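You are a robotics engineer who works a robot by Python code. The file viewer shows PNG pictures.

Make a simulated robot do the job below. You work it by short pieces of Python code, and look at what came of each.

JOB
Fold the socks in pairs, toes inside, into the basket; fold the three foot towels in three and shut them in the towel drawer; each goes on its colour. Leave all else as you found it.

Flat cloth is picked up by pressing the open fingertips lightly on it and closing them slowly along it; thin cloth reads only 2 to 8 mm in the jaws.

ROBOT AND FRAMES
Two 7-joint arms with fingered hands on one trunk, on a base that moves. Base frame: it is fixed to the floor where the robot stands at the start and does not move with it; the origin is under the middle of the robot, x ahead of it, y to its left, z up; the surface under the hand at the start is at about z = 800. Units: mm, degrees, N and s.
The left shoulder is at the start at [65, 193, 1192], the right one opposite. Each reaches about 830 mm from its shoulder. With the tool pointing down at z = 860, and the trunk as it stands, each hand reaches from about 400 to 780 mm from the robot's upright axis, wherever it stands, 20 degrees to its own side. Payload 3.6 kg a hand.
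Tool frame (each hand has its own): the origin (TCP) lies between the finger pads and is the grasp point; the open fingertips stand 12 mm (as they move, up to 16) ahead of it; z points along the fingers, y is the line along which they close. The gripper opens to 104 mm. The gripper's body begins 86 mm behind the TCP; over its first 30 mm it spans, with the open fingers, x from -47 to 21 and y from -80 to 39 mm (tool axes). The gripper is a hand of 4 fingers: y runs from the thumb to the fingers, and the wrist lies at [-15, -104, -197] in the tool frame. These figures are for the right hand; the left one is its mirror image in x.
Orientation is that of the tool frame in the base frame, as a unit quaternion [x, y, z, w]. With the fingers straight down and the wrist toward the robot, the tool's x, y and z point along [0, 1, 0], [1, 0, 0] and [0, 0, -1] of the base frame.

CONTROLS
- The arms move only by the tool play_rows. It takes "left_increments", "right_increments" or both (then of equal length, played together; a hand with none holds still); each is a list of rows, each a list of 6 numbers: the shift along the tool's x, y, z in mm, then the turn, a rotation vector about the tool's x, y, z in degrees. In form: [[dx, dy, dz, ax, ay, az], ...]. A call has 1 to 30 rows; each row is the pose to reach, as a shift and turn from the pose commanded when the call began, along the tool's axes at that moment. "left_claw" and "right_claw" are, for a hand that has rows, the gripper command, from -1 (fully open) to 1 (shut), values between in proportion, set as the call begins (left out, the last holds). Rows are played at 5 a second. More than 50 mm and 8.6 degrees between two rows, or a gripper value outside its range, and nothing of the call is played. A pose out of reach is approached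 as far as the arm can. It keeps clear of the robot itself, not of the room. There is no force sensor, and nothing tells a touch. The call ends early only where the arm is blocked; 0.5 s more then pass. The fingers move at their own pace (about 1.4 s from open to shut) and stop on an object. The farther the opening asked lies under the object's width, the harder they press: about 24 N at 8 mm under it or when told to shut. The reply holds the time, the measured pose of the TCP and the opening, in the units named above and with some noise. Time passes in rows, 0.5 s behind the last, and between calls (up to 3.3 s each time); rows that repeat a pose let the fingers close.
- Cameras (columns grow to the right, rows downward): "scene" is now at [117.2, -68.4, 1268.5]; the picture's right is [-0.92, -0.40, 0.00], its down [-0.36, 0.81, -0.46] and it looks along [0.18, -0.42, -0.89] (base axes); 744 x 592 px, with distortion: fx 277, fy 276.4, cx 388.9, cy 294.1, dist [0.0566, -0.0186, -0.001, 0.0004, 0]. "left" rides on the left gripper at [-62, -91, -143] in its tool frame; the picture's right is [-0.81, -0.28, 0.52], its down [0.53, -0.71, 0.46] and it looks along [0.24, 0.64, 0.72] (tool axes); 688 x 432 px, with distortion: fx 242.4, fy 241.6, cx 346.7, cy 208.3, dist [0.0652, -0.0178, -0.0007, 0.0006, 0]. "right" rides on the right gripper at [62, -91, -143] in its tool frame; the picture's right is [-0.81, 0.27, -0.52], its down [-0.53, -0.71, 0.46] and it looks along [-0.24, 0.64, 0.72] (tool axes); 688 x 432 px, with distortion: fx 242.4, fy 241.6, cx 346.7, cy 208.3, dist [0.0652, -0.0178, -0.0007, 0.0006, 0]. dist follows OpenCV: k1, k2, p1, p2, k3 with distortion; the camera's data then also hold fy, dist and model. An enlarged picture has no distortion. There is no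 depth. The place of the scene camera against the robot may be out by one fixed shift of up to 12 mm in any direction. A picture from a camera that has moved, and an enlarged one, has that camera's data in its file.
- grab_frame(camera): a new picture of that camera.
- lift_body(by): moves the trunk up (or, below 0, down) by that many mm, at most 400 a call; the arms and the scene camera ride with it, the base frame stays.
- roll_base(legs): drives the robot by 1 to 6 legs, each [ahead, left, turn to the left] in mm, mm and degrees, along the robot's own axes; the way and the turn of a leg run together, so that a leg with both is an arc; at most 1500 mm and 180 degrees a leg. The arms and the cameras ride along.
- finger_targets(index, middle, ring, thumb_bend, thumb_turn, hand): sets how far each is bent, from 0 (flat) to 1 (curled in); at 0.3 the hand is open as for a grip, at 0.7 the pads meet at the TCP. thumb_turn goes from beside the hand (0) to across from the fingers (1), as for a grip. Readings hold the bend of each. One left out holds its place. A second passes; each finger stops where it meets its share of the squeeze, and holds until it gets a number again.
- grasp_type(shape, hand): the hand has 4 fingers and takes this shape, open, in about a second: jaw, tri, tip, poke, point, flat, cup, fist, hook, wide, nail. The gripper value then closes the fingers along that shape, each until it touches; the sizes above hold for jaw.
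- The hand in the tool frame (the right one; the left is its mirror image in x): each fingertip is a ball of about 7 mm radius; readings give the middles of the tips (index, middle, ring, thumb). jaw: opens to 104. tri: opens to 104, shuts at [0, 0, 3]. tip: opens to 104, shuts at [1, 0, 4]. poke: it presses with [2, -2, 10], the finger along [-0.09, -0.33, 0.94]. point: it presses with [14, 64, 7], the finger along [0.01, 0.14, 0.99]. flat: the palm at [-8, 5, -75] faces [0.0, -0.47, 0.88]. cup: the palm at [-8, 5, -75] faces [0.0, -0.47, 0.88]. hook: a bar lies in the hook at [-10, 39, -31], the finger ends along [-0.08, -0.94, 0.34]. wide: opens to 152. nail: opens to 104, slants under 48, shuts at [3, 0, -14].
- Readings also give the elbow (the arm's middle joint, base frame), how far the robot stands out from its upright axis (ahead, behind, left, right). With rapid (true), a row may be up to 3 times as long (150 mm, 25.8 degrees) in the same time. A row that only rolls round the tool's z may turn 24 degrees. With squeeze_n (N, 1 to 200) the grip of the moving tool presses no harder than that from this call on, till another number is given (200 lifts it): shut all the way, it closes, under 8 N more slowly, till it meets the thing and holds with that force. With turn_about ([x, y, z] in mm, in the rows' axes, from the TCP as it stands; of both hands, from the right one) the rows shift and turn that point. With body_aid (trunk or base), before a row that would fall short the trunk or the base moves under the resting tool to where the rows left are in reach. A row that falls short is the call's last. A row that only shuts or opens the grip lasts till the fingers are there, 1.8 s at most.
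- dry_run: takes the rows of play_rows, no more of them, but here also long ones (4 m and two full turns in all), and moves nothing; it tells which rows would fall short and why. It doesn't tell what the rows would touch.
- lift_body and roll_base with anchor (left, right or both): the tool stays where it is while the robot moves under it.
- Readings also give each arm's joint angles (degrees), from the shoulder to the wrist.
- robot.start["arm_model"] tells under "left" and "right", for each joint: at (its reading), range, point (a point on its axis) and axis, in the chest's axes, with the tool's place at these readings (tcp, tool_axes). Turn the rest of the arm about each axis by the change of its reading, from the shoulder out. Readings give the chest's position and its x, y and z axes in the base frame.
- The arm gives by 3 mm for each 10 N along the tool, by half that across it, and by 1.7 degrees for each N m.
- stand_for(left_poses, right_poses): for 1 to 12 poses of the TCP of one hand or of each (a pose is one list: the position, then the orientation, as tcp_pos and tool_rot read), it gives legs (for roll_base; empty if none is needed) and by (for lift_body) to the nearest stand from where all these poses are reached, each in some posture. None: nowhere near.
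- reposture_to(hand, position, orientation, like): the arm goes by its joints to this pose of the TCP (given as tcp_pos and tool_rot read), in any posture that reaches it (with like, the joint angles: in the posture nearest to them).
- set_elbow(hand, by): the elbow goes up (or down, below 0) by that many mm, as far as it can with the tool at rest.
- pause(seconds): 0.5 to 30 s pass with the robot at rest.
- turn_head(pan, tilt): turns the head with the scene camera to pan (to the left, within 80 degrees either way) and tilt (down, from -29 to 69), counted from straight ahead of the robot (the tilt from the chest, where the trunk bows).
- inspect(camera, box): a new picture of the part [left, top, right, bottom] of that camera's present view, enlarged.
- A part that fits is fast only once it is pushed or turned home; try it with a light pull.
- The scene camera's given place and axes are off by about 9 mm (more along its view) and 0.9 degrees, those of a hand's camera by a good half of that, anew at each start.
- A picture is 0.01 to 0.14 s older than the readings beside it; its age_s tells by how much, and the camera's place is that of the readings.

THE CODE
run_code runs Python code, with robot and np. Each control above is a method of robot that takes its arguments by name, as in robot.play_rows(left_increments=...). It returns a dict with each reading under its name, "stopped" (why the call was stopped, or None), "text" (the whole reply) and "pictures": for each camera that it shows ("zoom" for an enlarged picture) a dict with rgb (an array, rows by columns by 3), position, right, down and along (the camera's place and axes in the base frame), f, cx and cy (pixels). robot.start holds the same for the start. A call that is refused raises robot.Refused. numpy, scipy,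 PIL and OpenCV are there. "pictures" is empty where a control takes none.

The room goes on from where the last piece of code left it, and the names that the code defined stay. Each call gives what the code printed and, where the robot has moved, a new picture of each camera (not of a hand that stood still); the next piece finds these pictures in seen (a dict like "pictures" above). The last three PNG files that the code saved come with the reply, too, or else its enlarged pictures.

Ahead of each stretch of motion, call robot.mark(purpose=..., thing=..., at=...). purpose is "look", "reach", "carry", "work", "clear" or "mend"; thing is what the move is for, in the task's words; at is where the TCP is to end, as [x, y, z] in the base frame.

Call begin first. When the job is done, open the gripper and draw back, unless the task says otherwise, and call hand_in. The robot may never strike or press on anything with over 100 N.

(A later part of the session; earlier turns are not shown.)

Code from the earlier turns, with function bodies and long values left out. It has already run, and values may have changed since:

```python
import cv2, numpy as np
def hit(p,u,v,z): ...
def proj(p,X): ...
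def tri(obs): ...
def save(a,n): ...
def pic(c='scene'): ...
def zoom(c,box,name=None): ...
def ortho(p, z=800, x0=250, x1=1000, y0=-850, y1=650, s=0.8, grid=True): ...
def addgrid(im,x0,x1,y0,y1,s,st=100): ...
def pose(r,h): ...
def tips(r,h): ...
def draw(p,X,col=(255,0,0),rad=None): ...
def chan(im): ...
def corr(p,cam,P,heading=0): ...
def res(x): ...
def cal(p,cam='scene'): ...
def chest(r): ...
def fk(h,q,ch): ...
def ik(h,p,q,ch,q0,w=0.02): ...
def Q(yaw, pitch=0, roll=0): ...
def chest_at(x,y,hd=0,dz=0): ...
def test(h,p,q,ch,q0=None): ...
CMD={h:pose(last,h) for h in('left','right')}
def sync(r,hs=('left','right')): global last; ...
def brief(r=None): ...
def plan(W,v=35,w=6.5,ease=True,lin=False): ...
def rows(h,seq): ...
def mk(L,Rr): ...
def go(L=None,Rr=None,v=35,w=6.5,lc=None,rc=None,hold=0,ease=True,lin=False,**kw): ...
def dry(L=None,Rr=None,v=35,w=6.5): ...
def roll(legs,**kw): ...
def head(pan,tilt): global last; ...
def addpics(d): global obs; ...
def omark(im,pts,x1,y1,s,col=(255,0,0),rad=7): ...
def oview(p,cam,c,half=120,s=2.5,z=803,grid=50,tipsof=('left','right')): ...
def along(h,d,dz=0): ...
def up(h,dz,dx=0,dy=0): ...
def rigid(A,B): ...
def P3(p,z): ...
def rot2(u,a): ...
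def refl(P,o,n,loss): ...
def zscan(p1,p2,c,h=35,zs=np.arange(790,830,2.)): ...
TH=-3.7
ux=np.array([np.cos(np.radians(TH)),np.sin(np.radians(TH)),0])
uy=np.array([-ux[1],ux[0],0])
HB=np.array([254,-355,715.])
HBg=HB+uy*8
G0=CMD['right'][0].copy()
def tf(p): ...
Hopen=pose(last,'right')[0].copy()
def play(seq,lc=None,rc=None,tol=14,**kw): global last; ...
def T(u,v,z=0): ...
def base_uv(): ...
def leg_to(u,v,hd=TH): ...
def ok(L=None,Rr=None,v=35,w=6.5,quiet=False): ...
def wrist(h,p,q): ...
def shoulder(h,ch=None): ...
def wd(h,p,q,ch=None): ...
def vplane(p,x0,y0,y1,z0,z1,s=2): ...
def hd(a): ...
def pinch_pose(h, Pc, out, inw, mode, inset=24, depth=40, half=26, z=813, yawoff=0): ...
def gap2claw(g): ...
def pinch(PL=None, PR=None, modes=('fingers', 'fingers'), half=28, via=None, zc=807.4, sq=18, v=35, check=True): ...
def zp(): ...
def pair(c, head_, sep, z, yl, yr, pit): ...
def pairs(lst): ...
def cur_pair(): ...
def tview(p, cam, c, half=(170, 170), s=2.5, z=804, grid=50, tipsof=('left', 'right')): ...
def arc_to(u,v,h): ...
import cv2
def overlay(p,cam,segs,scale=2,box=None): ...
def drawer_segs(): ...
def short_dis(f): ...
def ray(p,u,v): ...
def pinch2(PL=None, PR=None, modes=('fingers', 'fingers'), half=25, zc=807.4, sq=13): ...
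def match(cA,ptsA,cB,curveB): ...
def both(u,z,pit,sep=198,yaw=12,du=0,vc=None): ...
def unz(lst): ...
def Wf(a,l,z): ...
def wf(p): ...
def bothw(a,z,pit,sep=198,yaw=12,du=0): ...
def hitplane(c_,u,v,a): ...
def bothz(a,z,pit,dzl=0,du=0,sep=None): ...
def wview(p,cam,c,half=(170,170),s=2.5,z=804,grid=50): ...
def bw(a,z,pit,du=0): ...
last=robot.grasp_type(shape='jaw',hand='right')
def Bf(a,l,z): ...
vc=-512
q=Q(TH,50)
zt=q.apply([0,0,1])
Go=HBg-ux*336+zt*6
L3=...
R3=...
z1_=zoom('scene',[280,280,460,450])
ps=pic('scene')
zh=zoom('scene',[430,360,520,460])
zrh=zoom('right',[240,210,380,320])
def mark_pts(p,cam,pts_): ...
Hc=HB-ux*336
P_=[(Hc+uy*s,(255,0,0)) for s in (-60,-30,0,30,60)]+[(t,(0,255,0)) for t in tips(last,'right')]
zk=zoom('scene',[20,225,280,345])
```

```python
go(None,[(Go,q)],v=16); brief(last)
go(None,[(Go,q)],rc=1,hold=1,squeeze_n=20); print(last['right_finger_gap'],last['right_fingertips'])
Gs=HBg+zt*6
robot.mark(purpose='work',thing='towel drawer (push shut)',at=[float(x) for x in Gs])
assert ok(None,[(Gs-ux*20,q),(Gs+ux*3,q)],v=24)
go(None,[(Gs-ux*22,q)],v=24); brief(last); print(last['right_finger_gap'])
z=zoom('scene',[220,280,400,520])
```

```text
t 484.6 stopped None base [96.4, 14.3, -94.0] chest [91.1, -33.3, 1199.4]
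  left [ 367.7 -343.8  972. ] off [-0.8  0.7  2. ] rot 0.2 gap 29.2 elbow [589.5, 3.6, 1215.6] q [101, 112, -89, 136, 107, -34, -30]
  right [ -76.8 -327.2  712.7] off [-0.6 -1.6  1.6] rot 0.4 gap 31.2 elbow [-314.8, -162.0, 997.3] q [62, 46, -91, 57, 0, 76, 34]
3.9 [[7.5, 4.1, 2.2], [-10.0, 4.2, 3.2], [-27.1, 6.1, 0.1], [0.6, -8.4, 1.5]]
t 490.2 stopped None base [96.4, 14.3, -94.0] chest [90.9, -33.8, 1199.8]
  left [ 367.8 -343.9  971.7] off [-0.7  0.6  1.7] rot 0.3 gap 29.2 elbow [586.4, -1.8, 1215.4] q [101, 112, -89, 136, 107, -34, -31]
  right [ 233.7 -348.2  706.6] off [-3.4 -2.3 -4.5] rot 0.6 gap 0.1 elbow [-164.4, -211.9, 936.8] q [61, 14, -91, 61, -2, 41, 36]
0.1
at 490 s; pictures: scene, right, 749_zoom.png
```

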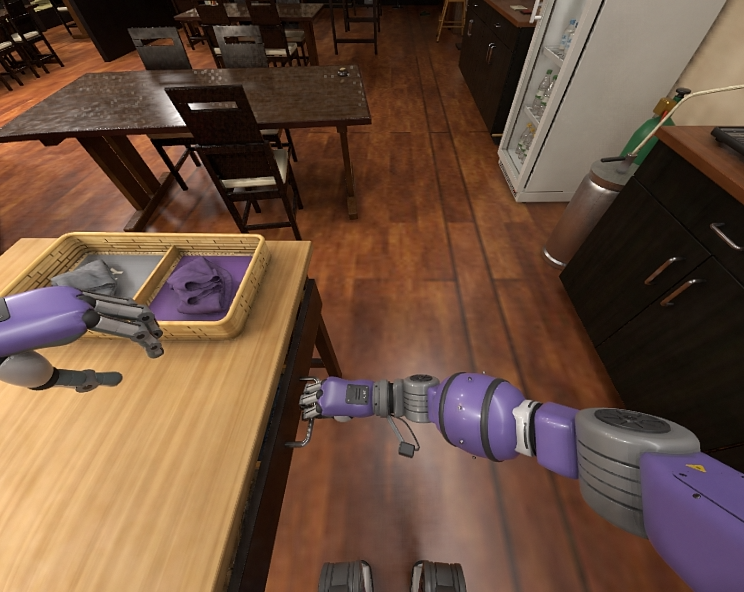

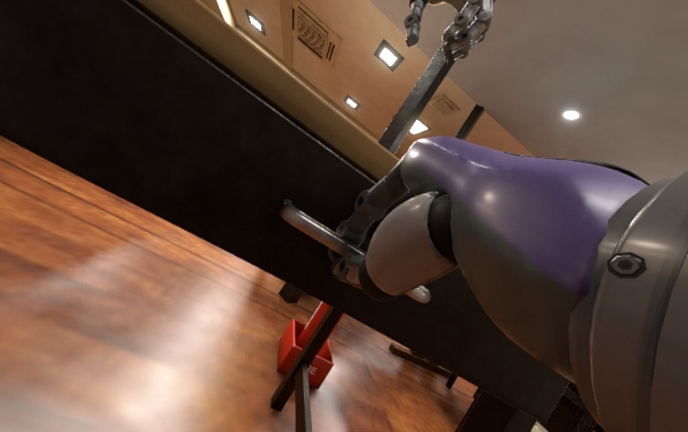

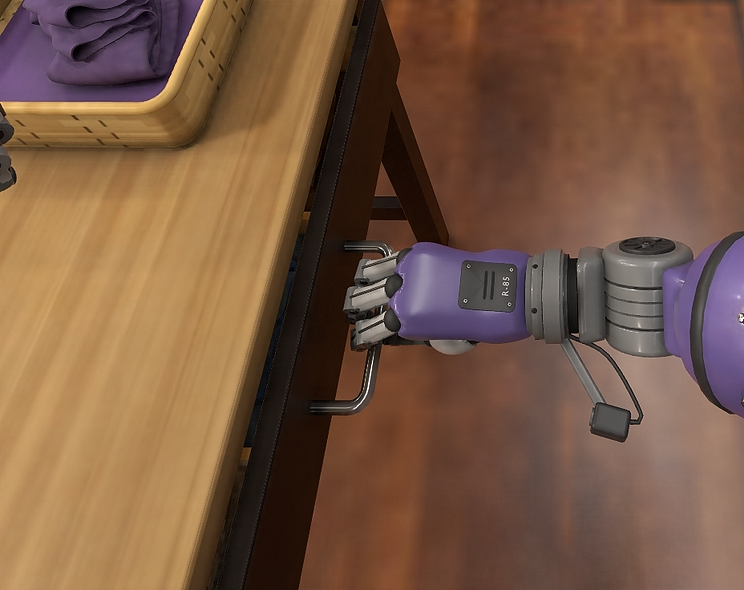

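```python
zrh=zoom('right',[265,180,445,325]); zh=zoom('scene',[270,360,350,460])
def bar(d): 
    Hc=HB-ux*d; return [Hc+uy*s for s in (-60,-30,0,30,60)]
P_=[(x,(255,0,0)) for x in bar(25)]+[(x,(255,255,0)) for x in bar(35)]+[(x,(0,200,255)) for x in bar(45)]+[(t,(0,255,0)) for t in tips(last,'right')]
save(mark_pts(zh,'scene',P_),'a.png'); save(mark_pts(zrh,'right',P_),'b.png'); print([tf(t) for t in tips(last,'right')], tf(HB), last['right_fingertips'])
```

```text
[array([ 257., -326.,  705.]), array([ 255., -343.,  705.]), array([ 256., -359.,  709.]), array([ 252., -332.,  699.])] [ 276. -338.  715.] [[6.5, -0.6, 1.6], [-10.2, -1.3, 0.9], [-27.1, 2.0, -1.4], [0.3, -8.1, 2.1]]
at 490 s; pictures: a.png, b.png
```

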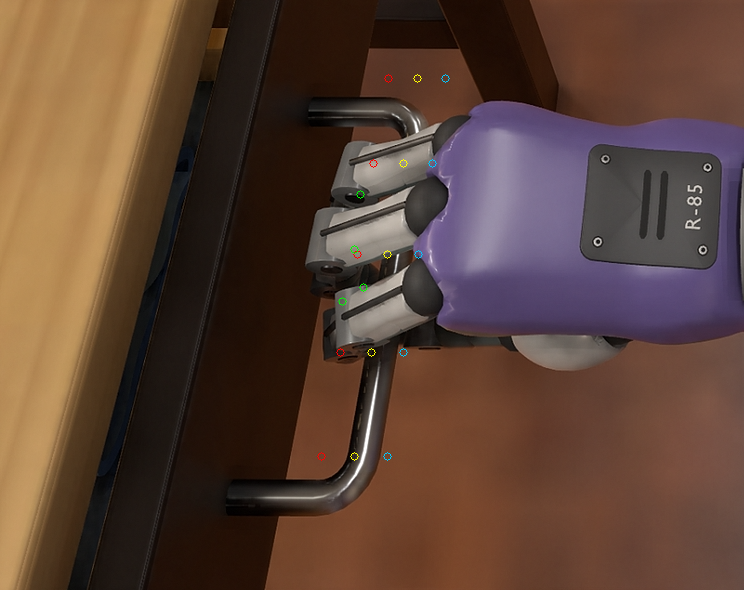

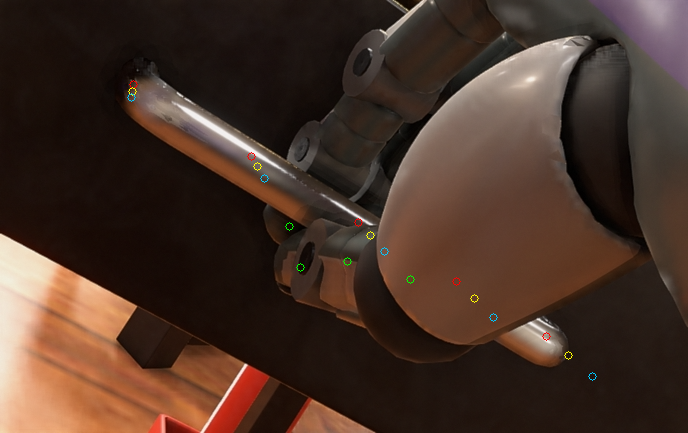

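```python
p0=CMD['right'][0].copy()
go(None,[(p0+ux*24+np.array([0,0,-1]),q)],v=10,ease=False); brief(last); print(tf(pose(last,'right')[0]))
go(None,[(p0+ux*35+np.array([0,0,-1]),q)],v=4,ease=False); brief(last); print(tf(pose(last,'right')[0]),last['right_fingertips'])
zrh=zoom('right',[265,180,445,325]); zh=zoom('scene',[250,360,330,460])
P_=[(x,(255,0,0)) for x in bar(0)]+[(x,(255,255,0)) for x in bar(10)]+[(t,(0,255,0)) for t in tips(last,'right')]
save(mark_pts(zh,'scene',P_),'a.png'); save(mark_pts(zrh,'right',P_),'b.png')
```

```text
t 491.2 stopped None base [96.4, 14.4, -94.0] chest [91.2, -33.7, 1199.9]
  left [ 368.  -343.8  971.6] off [-0.5  0.7  1.6] rot 0.3 gap 29.2 elbow [590.3, 5.0, 1210.6] q [101, 112, -89, 136, 107, -34, -31]
  right [ 257.  -350.1  706.1] off [-4.1 -2.7 -4. ] rot 0.5 gap 0.1 elbow [-141.0, -213.4, 934.3] q [61, 11, -90, 58, -2, 40, 36]
[ 279. -333.  706.]
t 492.3 stopped None base [96.4, 14.4, -94.0] chest [90.6, -33.7, 1199.8]
  left [ 367.5 -343.9  971.7] off [-1.   0.6  1.7] rot 0.3 gap 29.2 elbow [586.2, 1.8, 1213.8] q [101, 112, -89, 136, 107, -34, -31]
  right [ 266.4 -349.6  706.2] off [-5.7 -1.4 -3.9] rot 0.7 gap 0.1 elbow [-133.0, -214.6, 934.1] q [61, 9, -90, 56, -2, 40, 36]
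[ 288. -332.  706.] [[6.7, -0.6, 0.4], [-10.2, -1.3, 0.9], [-26.6, 2.3, -1.5], [0.3, -8.1, 2.1]]
at 492 s; pictures: scene, right, a.png, b.png
```

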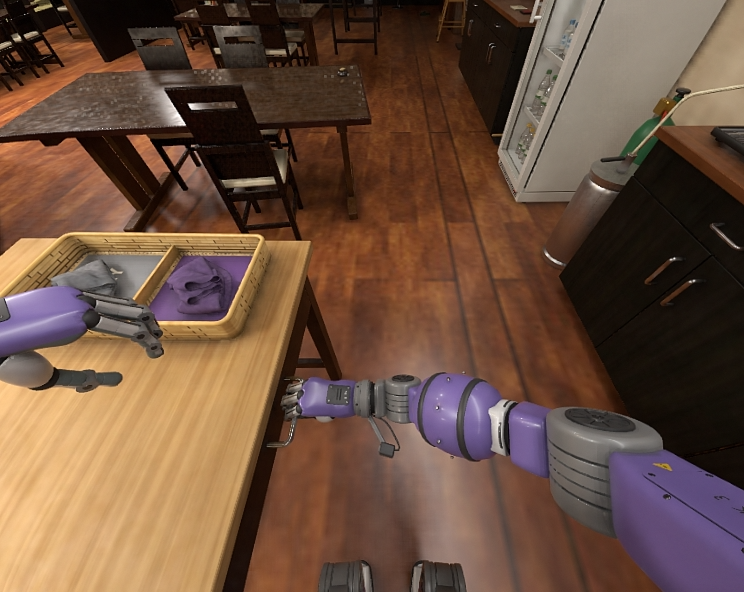

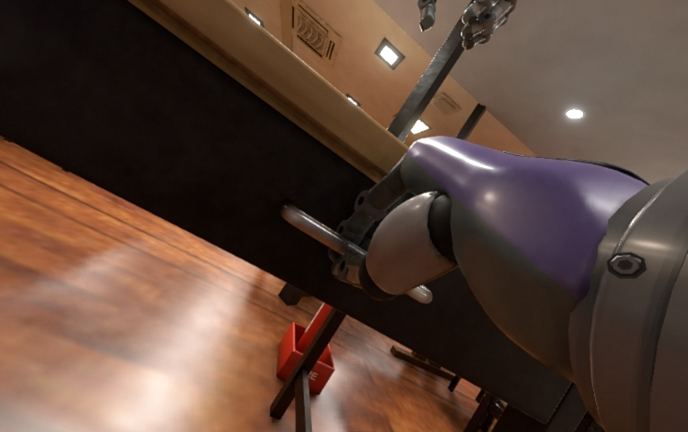

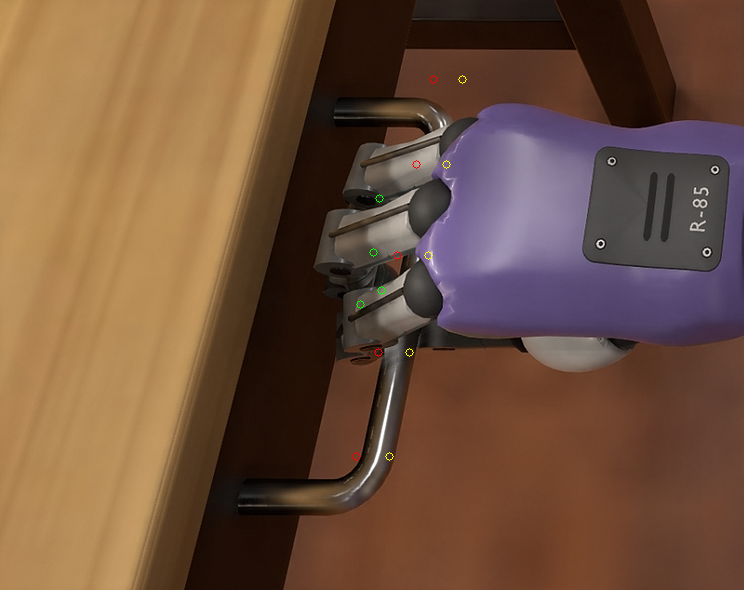

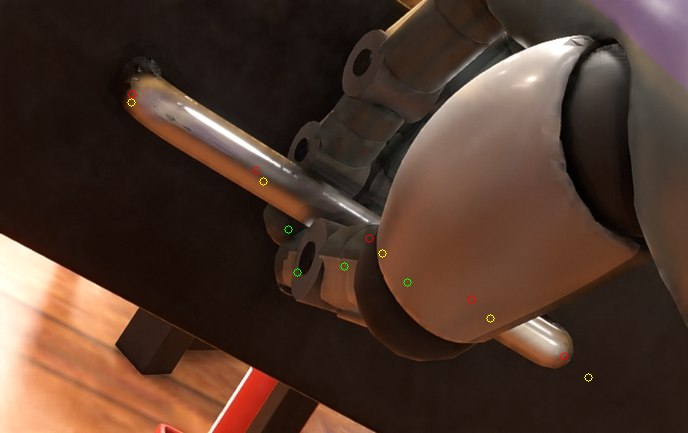

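```python
a_=pose(last,'right')[0].copy()
go(None,[(p0+ux*38.5+np.array([0,0,-1]),q)],v=2,ease=False); brief(last); print((pose(last,'right')[0]-a_)@ux,last['right_fingertips'])
zh2=zoom('scene',[250,360,330,460]); save(mark_pts(zh2,'scene',P_),'a.png')
```

```text
t 492.9 stopped None base [96.4, 14.4, -94.0] chest [90.0, -32.9, 1200.5]
  left [ 367.4 -343.8  971.7] off [-1.1  0.7  1.7] rot 0.3 gap 29.2 elbow [586.2, 1.8, 1213.8] q [101, 112, -89, 136, 107, -34, -31]
  right [ 268.9 -349.6  704.8] off [-6.7 -1.2 -5.3] rot 0.4 gap 0.1 elbow [-131.4, -212.3, 934.2] q [61, 8, -90, 55, -2, 40, 36]
2.4947890456804473 [[7.5, -0.2, 2.1], [-10.2, -1.3, 0.9], [-26.6, 2.3, -1.5], [0.4, -7.0, 1.7]]
at 493 s; pictures: scene, a.png
```

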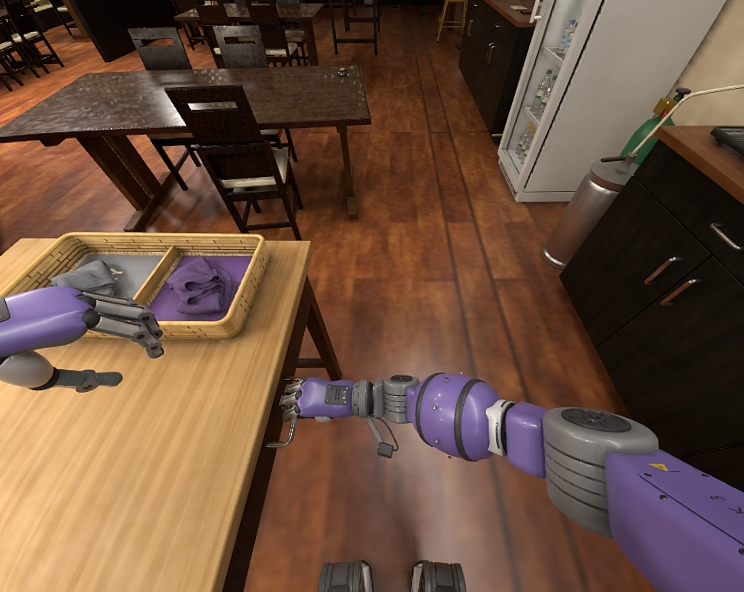

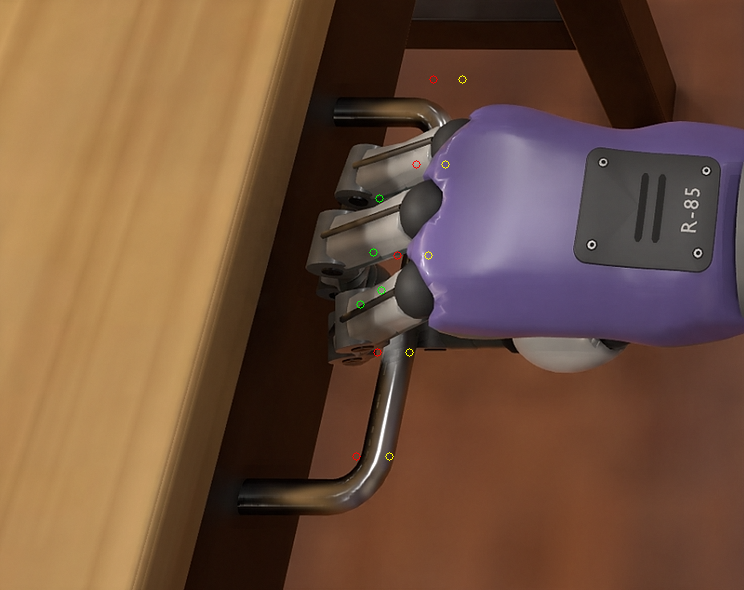

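```python
pa=pose(last,'right')[0].copy()-ux*2.0+np.array([0,0,1.0])
robot.mark(purpose='clear',thing='towel drawer handle',at=[float(x) for x in pa-zt*70-ux*100])
go(None,[(pa,q)],v=8,ease=False,rc=gap2claw(27),hold=2); brief(last); print(last['right_fingertips'])
Rr=[(pa-zt*50,q),(pa-zt*70-ux*110+np.array([0,0,50]),Q(TH,35))]
assert ok(None,Rr)
go(None,Rr,v=[14,30]); brief(last)
zh3=zoom('scene',[250,360,330,460]); save(mark_pts(zh3,'scene',P_[:10]),'a.png')
```

```text
t 494.1 stopped None base [96.4, 14.4, -94.0] chest [90.4, -32.4, 1200.6]
  left [ 367.7 -343.4  971.6] off [-0.8  1.1  1.6] rot 0.3 gap 29.2 elbow [588.9, 1.0, 1213.4] q [101, 112, -89, 136, 107, -34, -31]
  right [ 266.7 -350.3  706.9] off [-0.2 -0.8  1.1] rot 0.3 gap 26.3 elbow [-134.3, -214.6, 932.9] q [61, 9, -90, 55, -2, 41, 36]
[[6.4, 20.8, 4.0], [-10.5, 18.4, 3.8], [-28.5, 20.6, -0.6], [-0.3, -22.4, 2.7]]
t 496.6 stopped None base [96.4, 14.4, -94.0] chest [90.7, -32.2, 1200.0]
  left [ 368.  -343.4  971.7] off [-0.5  1.1  1.7] rot 0.3 gap 29.2 elbow [588.9, 1.0, 1213.4] q [101, 112, -89, 136, 107, -34, -31]
  right [ 102.8 -340.2  801.1] off [-0.8 -1.3  0.3] rot 0.3 gap 27.4 elbow [-315.5, -226.7, 1054.9] q [84, 44, -106, 103, -6, 20, 54]
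at 497 s; pictures: scene, right, a.png
```

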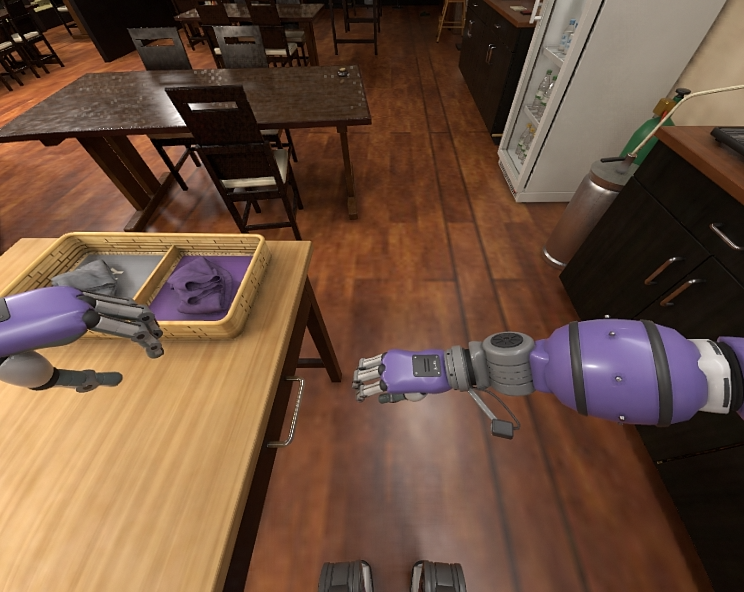

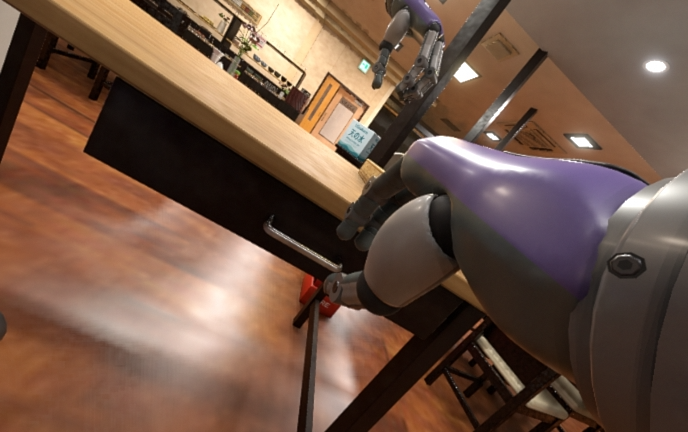

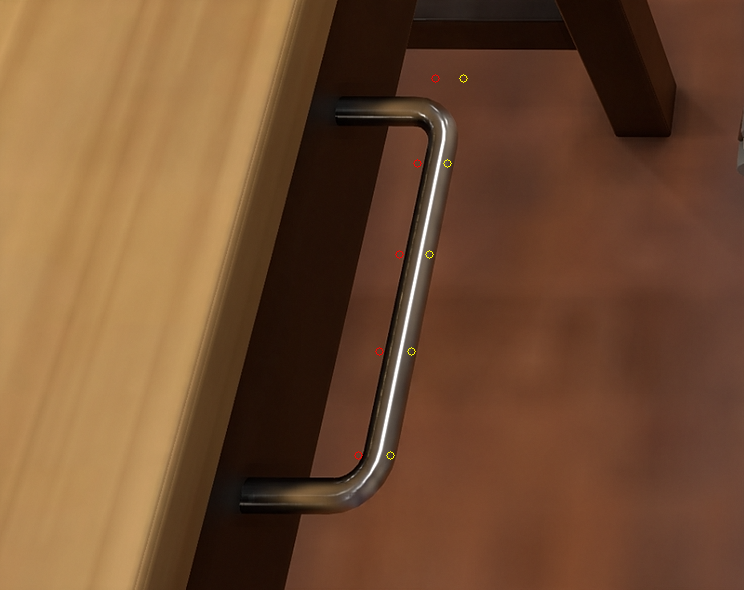

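```python
za=zoom('scene',[155,245,255,325]); zb=zoom('scene',[35,235,145,315]); zc=zoom('left',[190,250,340,400])
```

```text
at 497 s; pictures: 766_zoom.png, 767_zoom.png, 768_zoom.png
```

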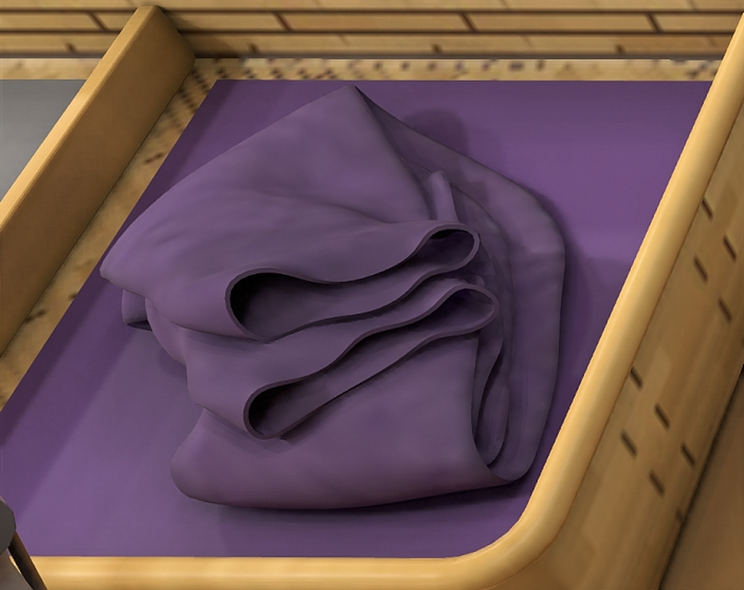

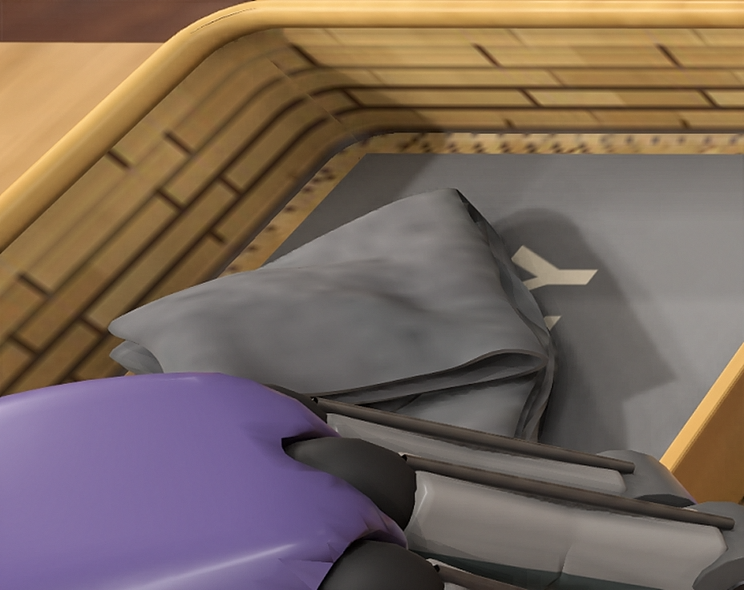

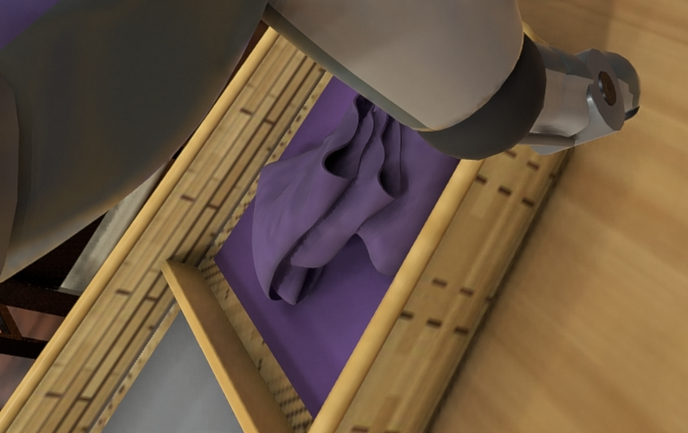

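```python
L=[(T(230,-385,985),Q(TH+235,12))]; Rr=[(T(-20,-390,880),Q(TH-20,22))]
assert ok(L,Rr)
robot.mark(purpose='clear',thing='hands',at=[float(x) for x in L[0][0]])
go(L,Rr,v=30,lc=-1,rc=-1,hold=1); brief(last)
```

```text
left hand would fall short: row 4, 5, 6, 7 (row 4: joint 4 at its end (1 is at the shoulder); short by 10.0 mm and 1.0 degrees; the last pose is in reach with the trunk moved by 50.0 mm; with body_aid the robot looks for a place from which the rows are in reach)
left fingertips at the last pose, as now bent (base frame): [[186.0, -411.0, 986.0], [199.0, -421.0, 987.0], [212.0, -431.0, 990.0], [218.0, -380.0, 978.0]]
right fingertips at the last pose, as now bent (base frame): [[-24.0, -391.0, 885.0], [-31.0, -407.0, 885.0], [-39.0, -422.0, 889.0], [-63.0, -381.0, 870.0]]
Traceback (most recent call last):
  File "code213", line 2, in <module>
    assert ok(L,Rr)
           ~~^^^^^^
AssertionError
at 497 s; pictures: scene
```

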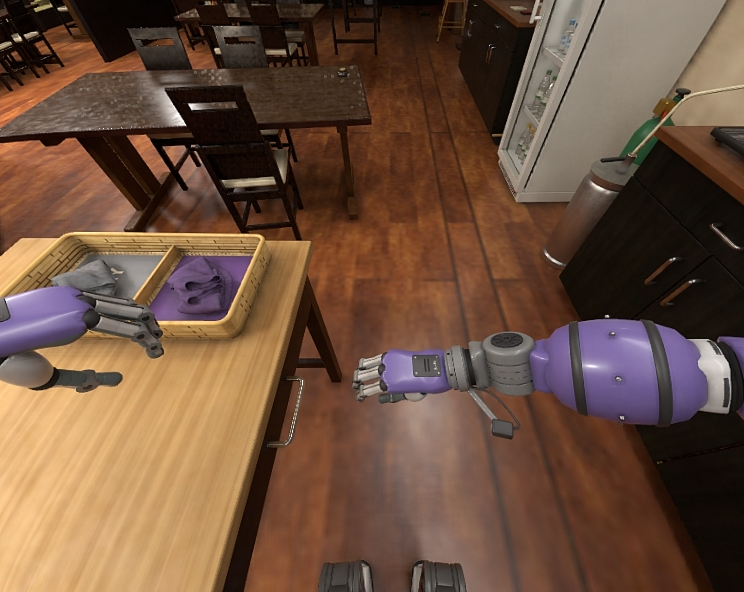

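```python
L=[(T(200,-430,960),Q(TH+215,8))]; Rr=[(T(-20,-400,880),Q(TH-15,22))]
assert ok(L,Rr)
robot.mark(purpose='clear',thing='hands',at=[float(x) for x in L[0][0]])
go(L,Rr,v=30,lc=-1,rc=-1); brief(last)
```

```text
t 498.8 stopped None base [96.4, 14.4, -94.0] chest [91.0, -33.1, 1198.9]
  left [ 170.7 -440.7  959.4] off [-1.1  1.3 -0.6] rot 0.2 gap 97.0 elbow [536.9, -239.7, 1153.0] q [102, 64, -84, 126, 75, -44, 9]
  right [ -46.3 -399.2  880.5] off [-0.5 -1.3  0.5] rot 0.3 gap 95.5 elbow [-379.5, -184.5, 1186.0] q [122, 62, -130, 114, -11, 17, 77]
at 499 s; pictures: scene, right, left
```

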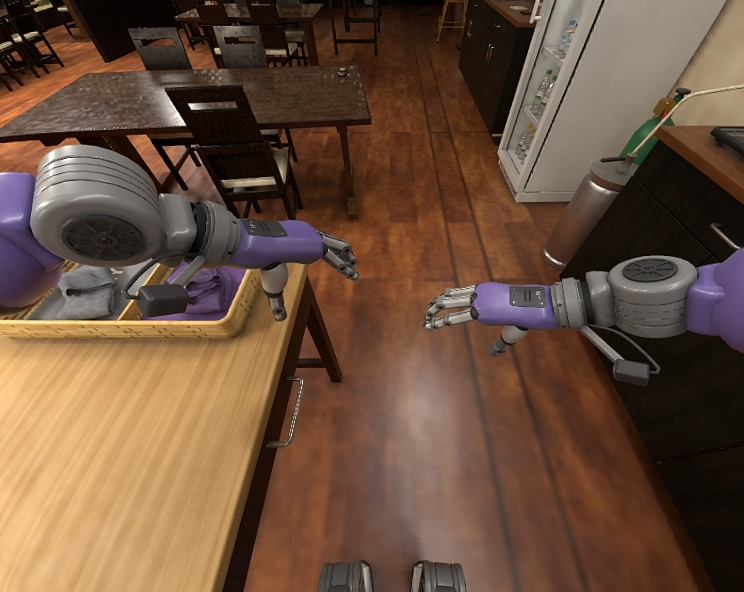

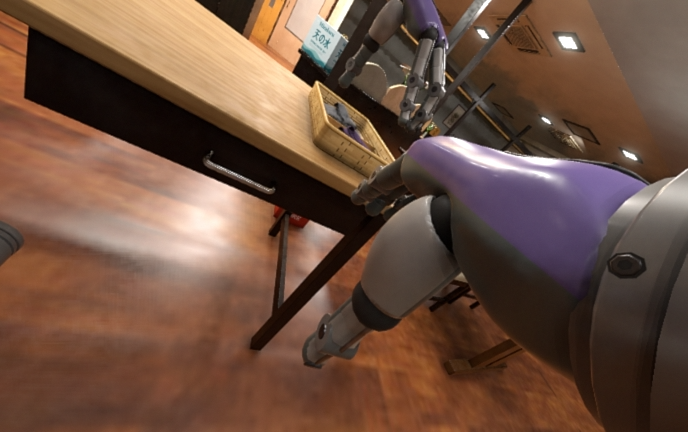

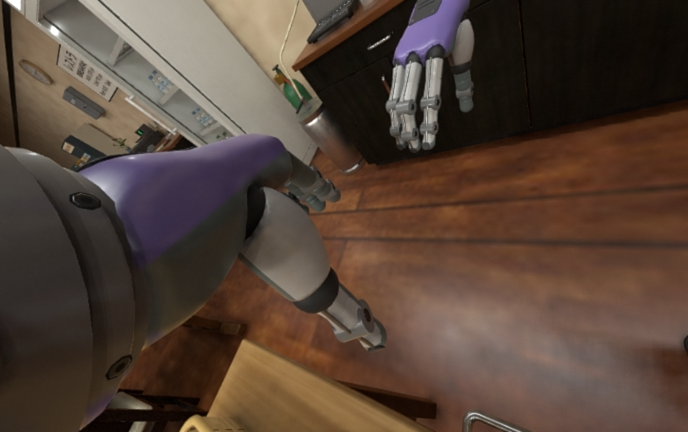

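Request:
hand_in()

```text
Handed in.
```

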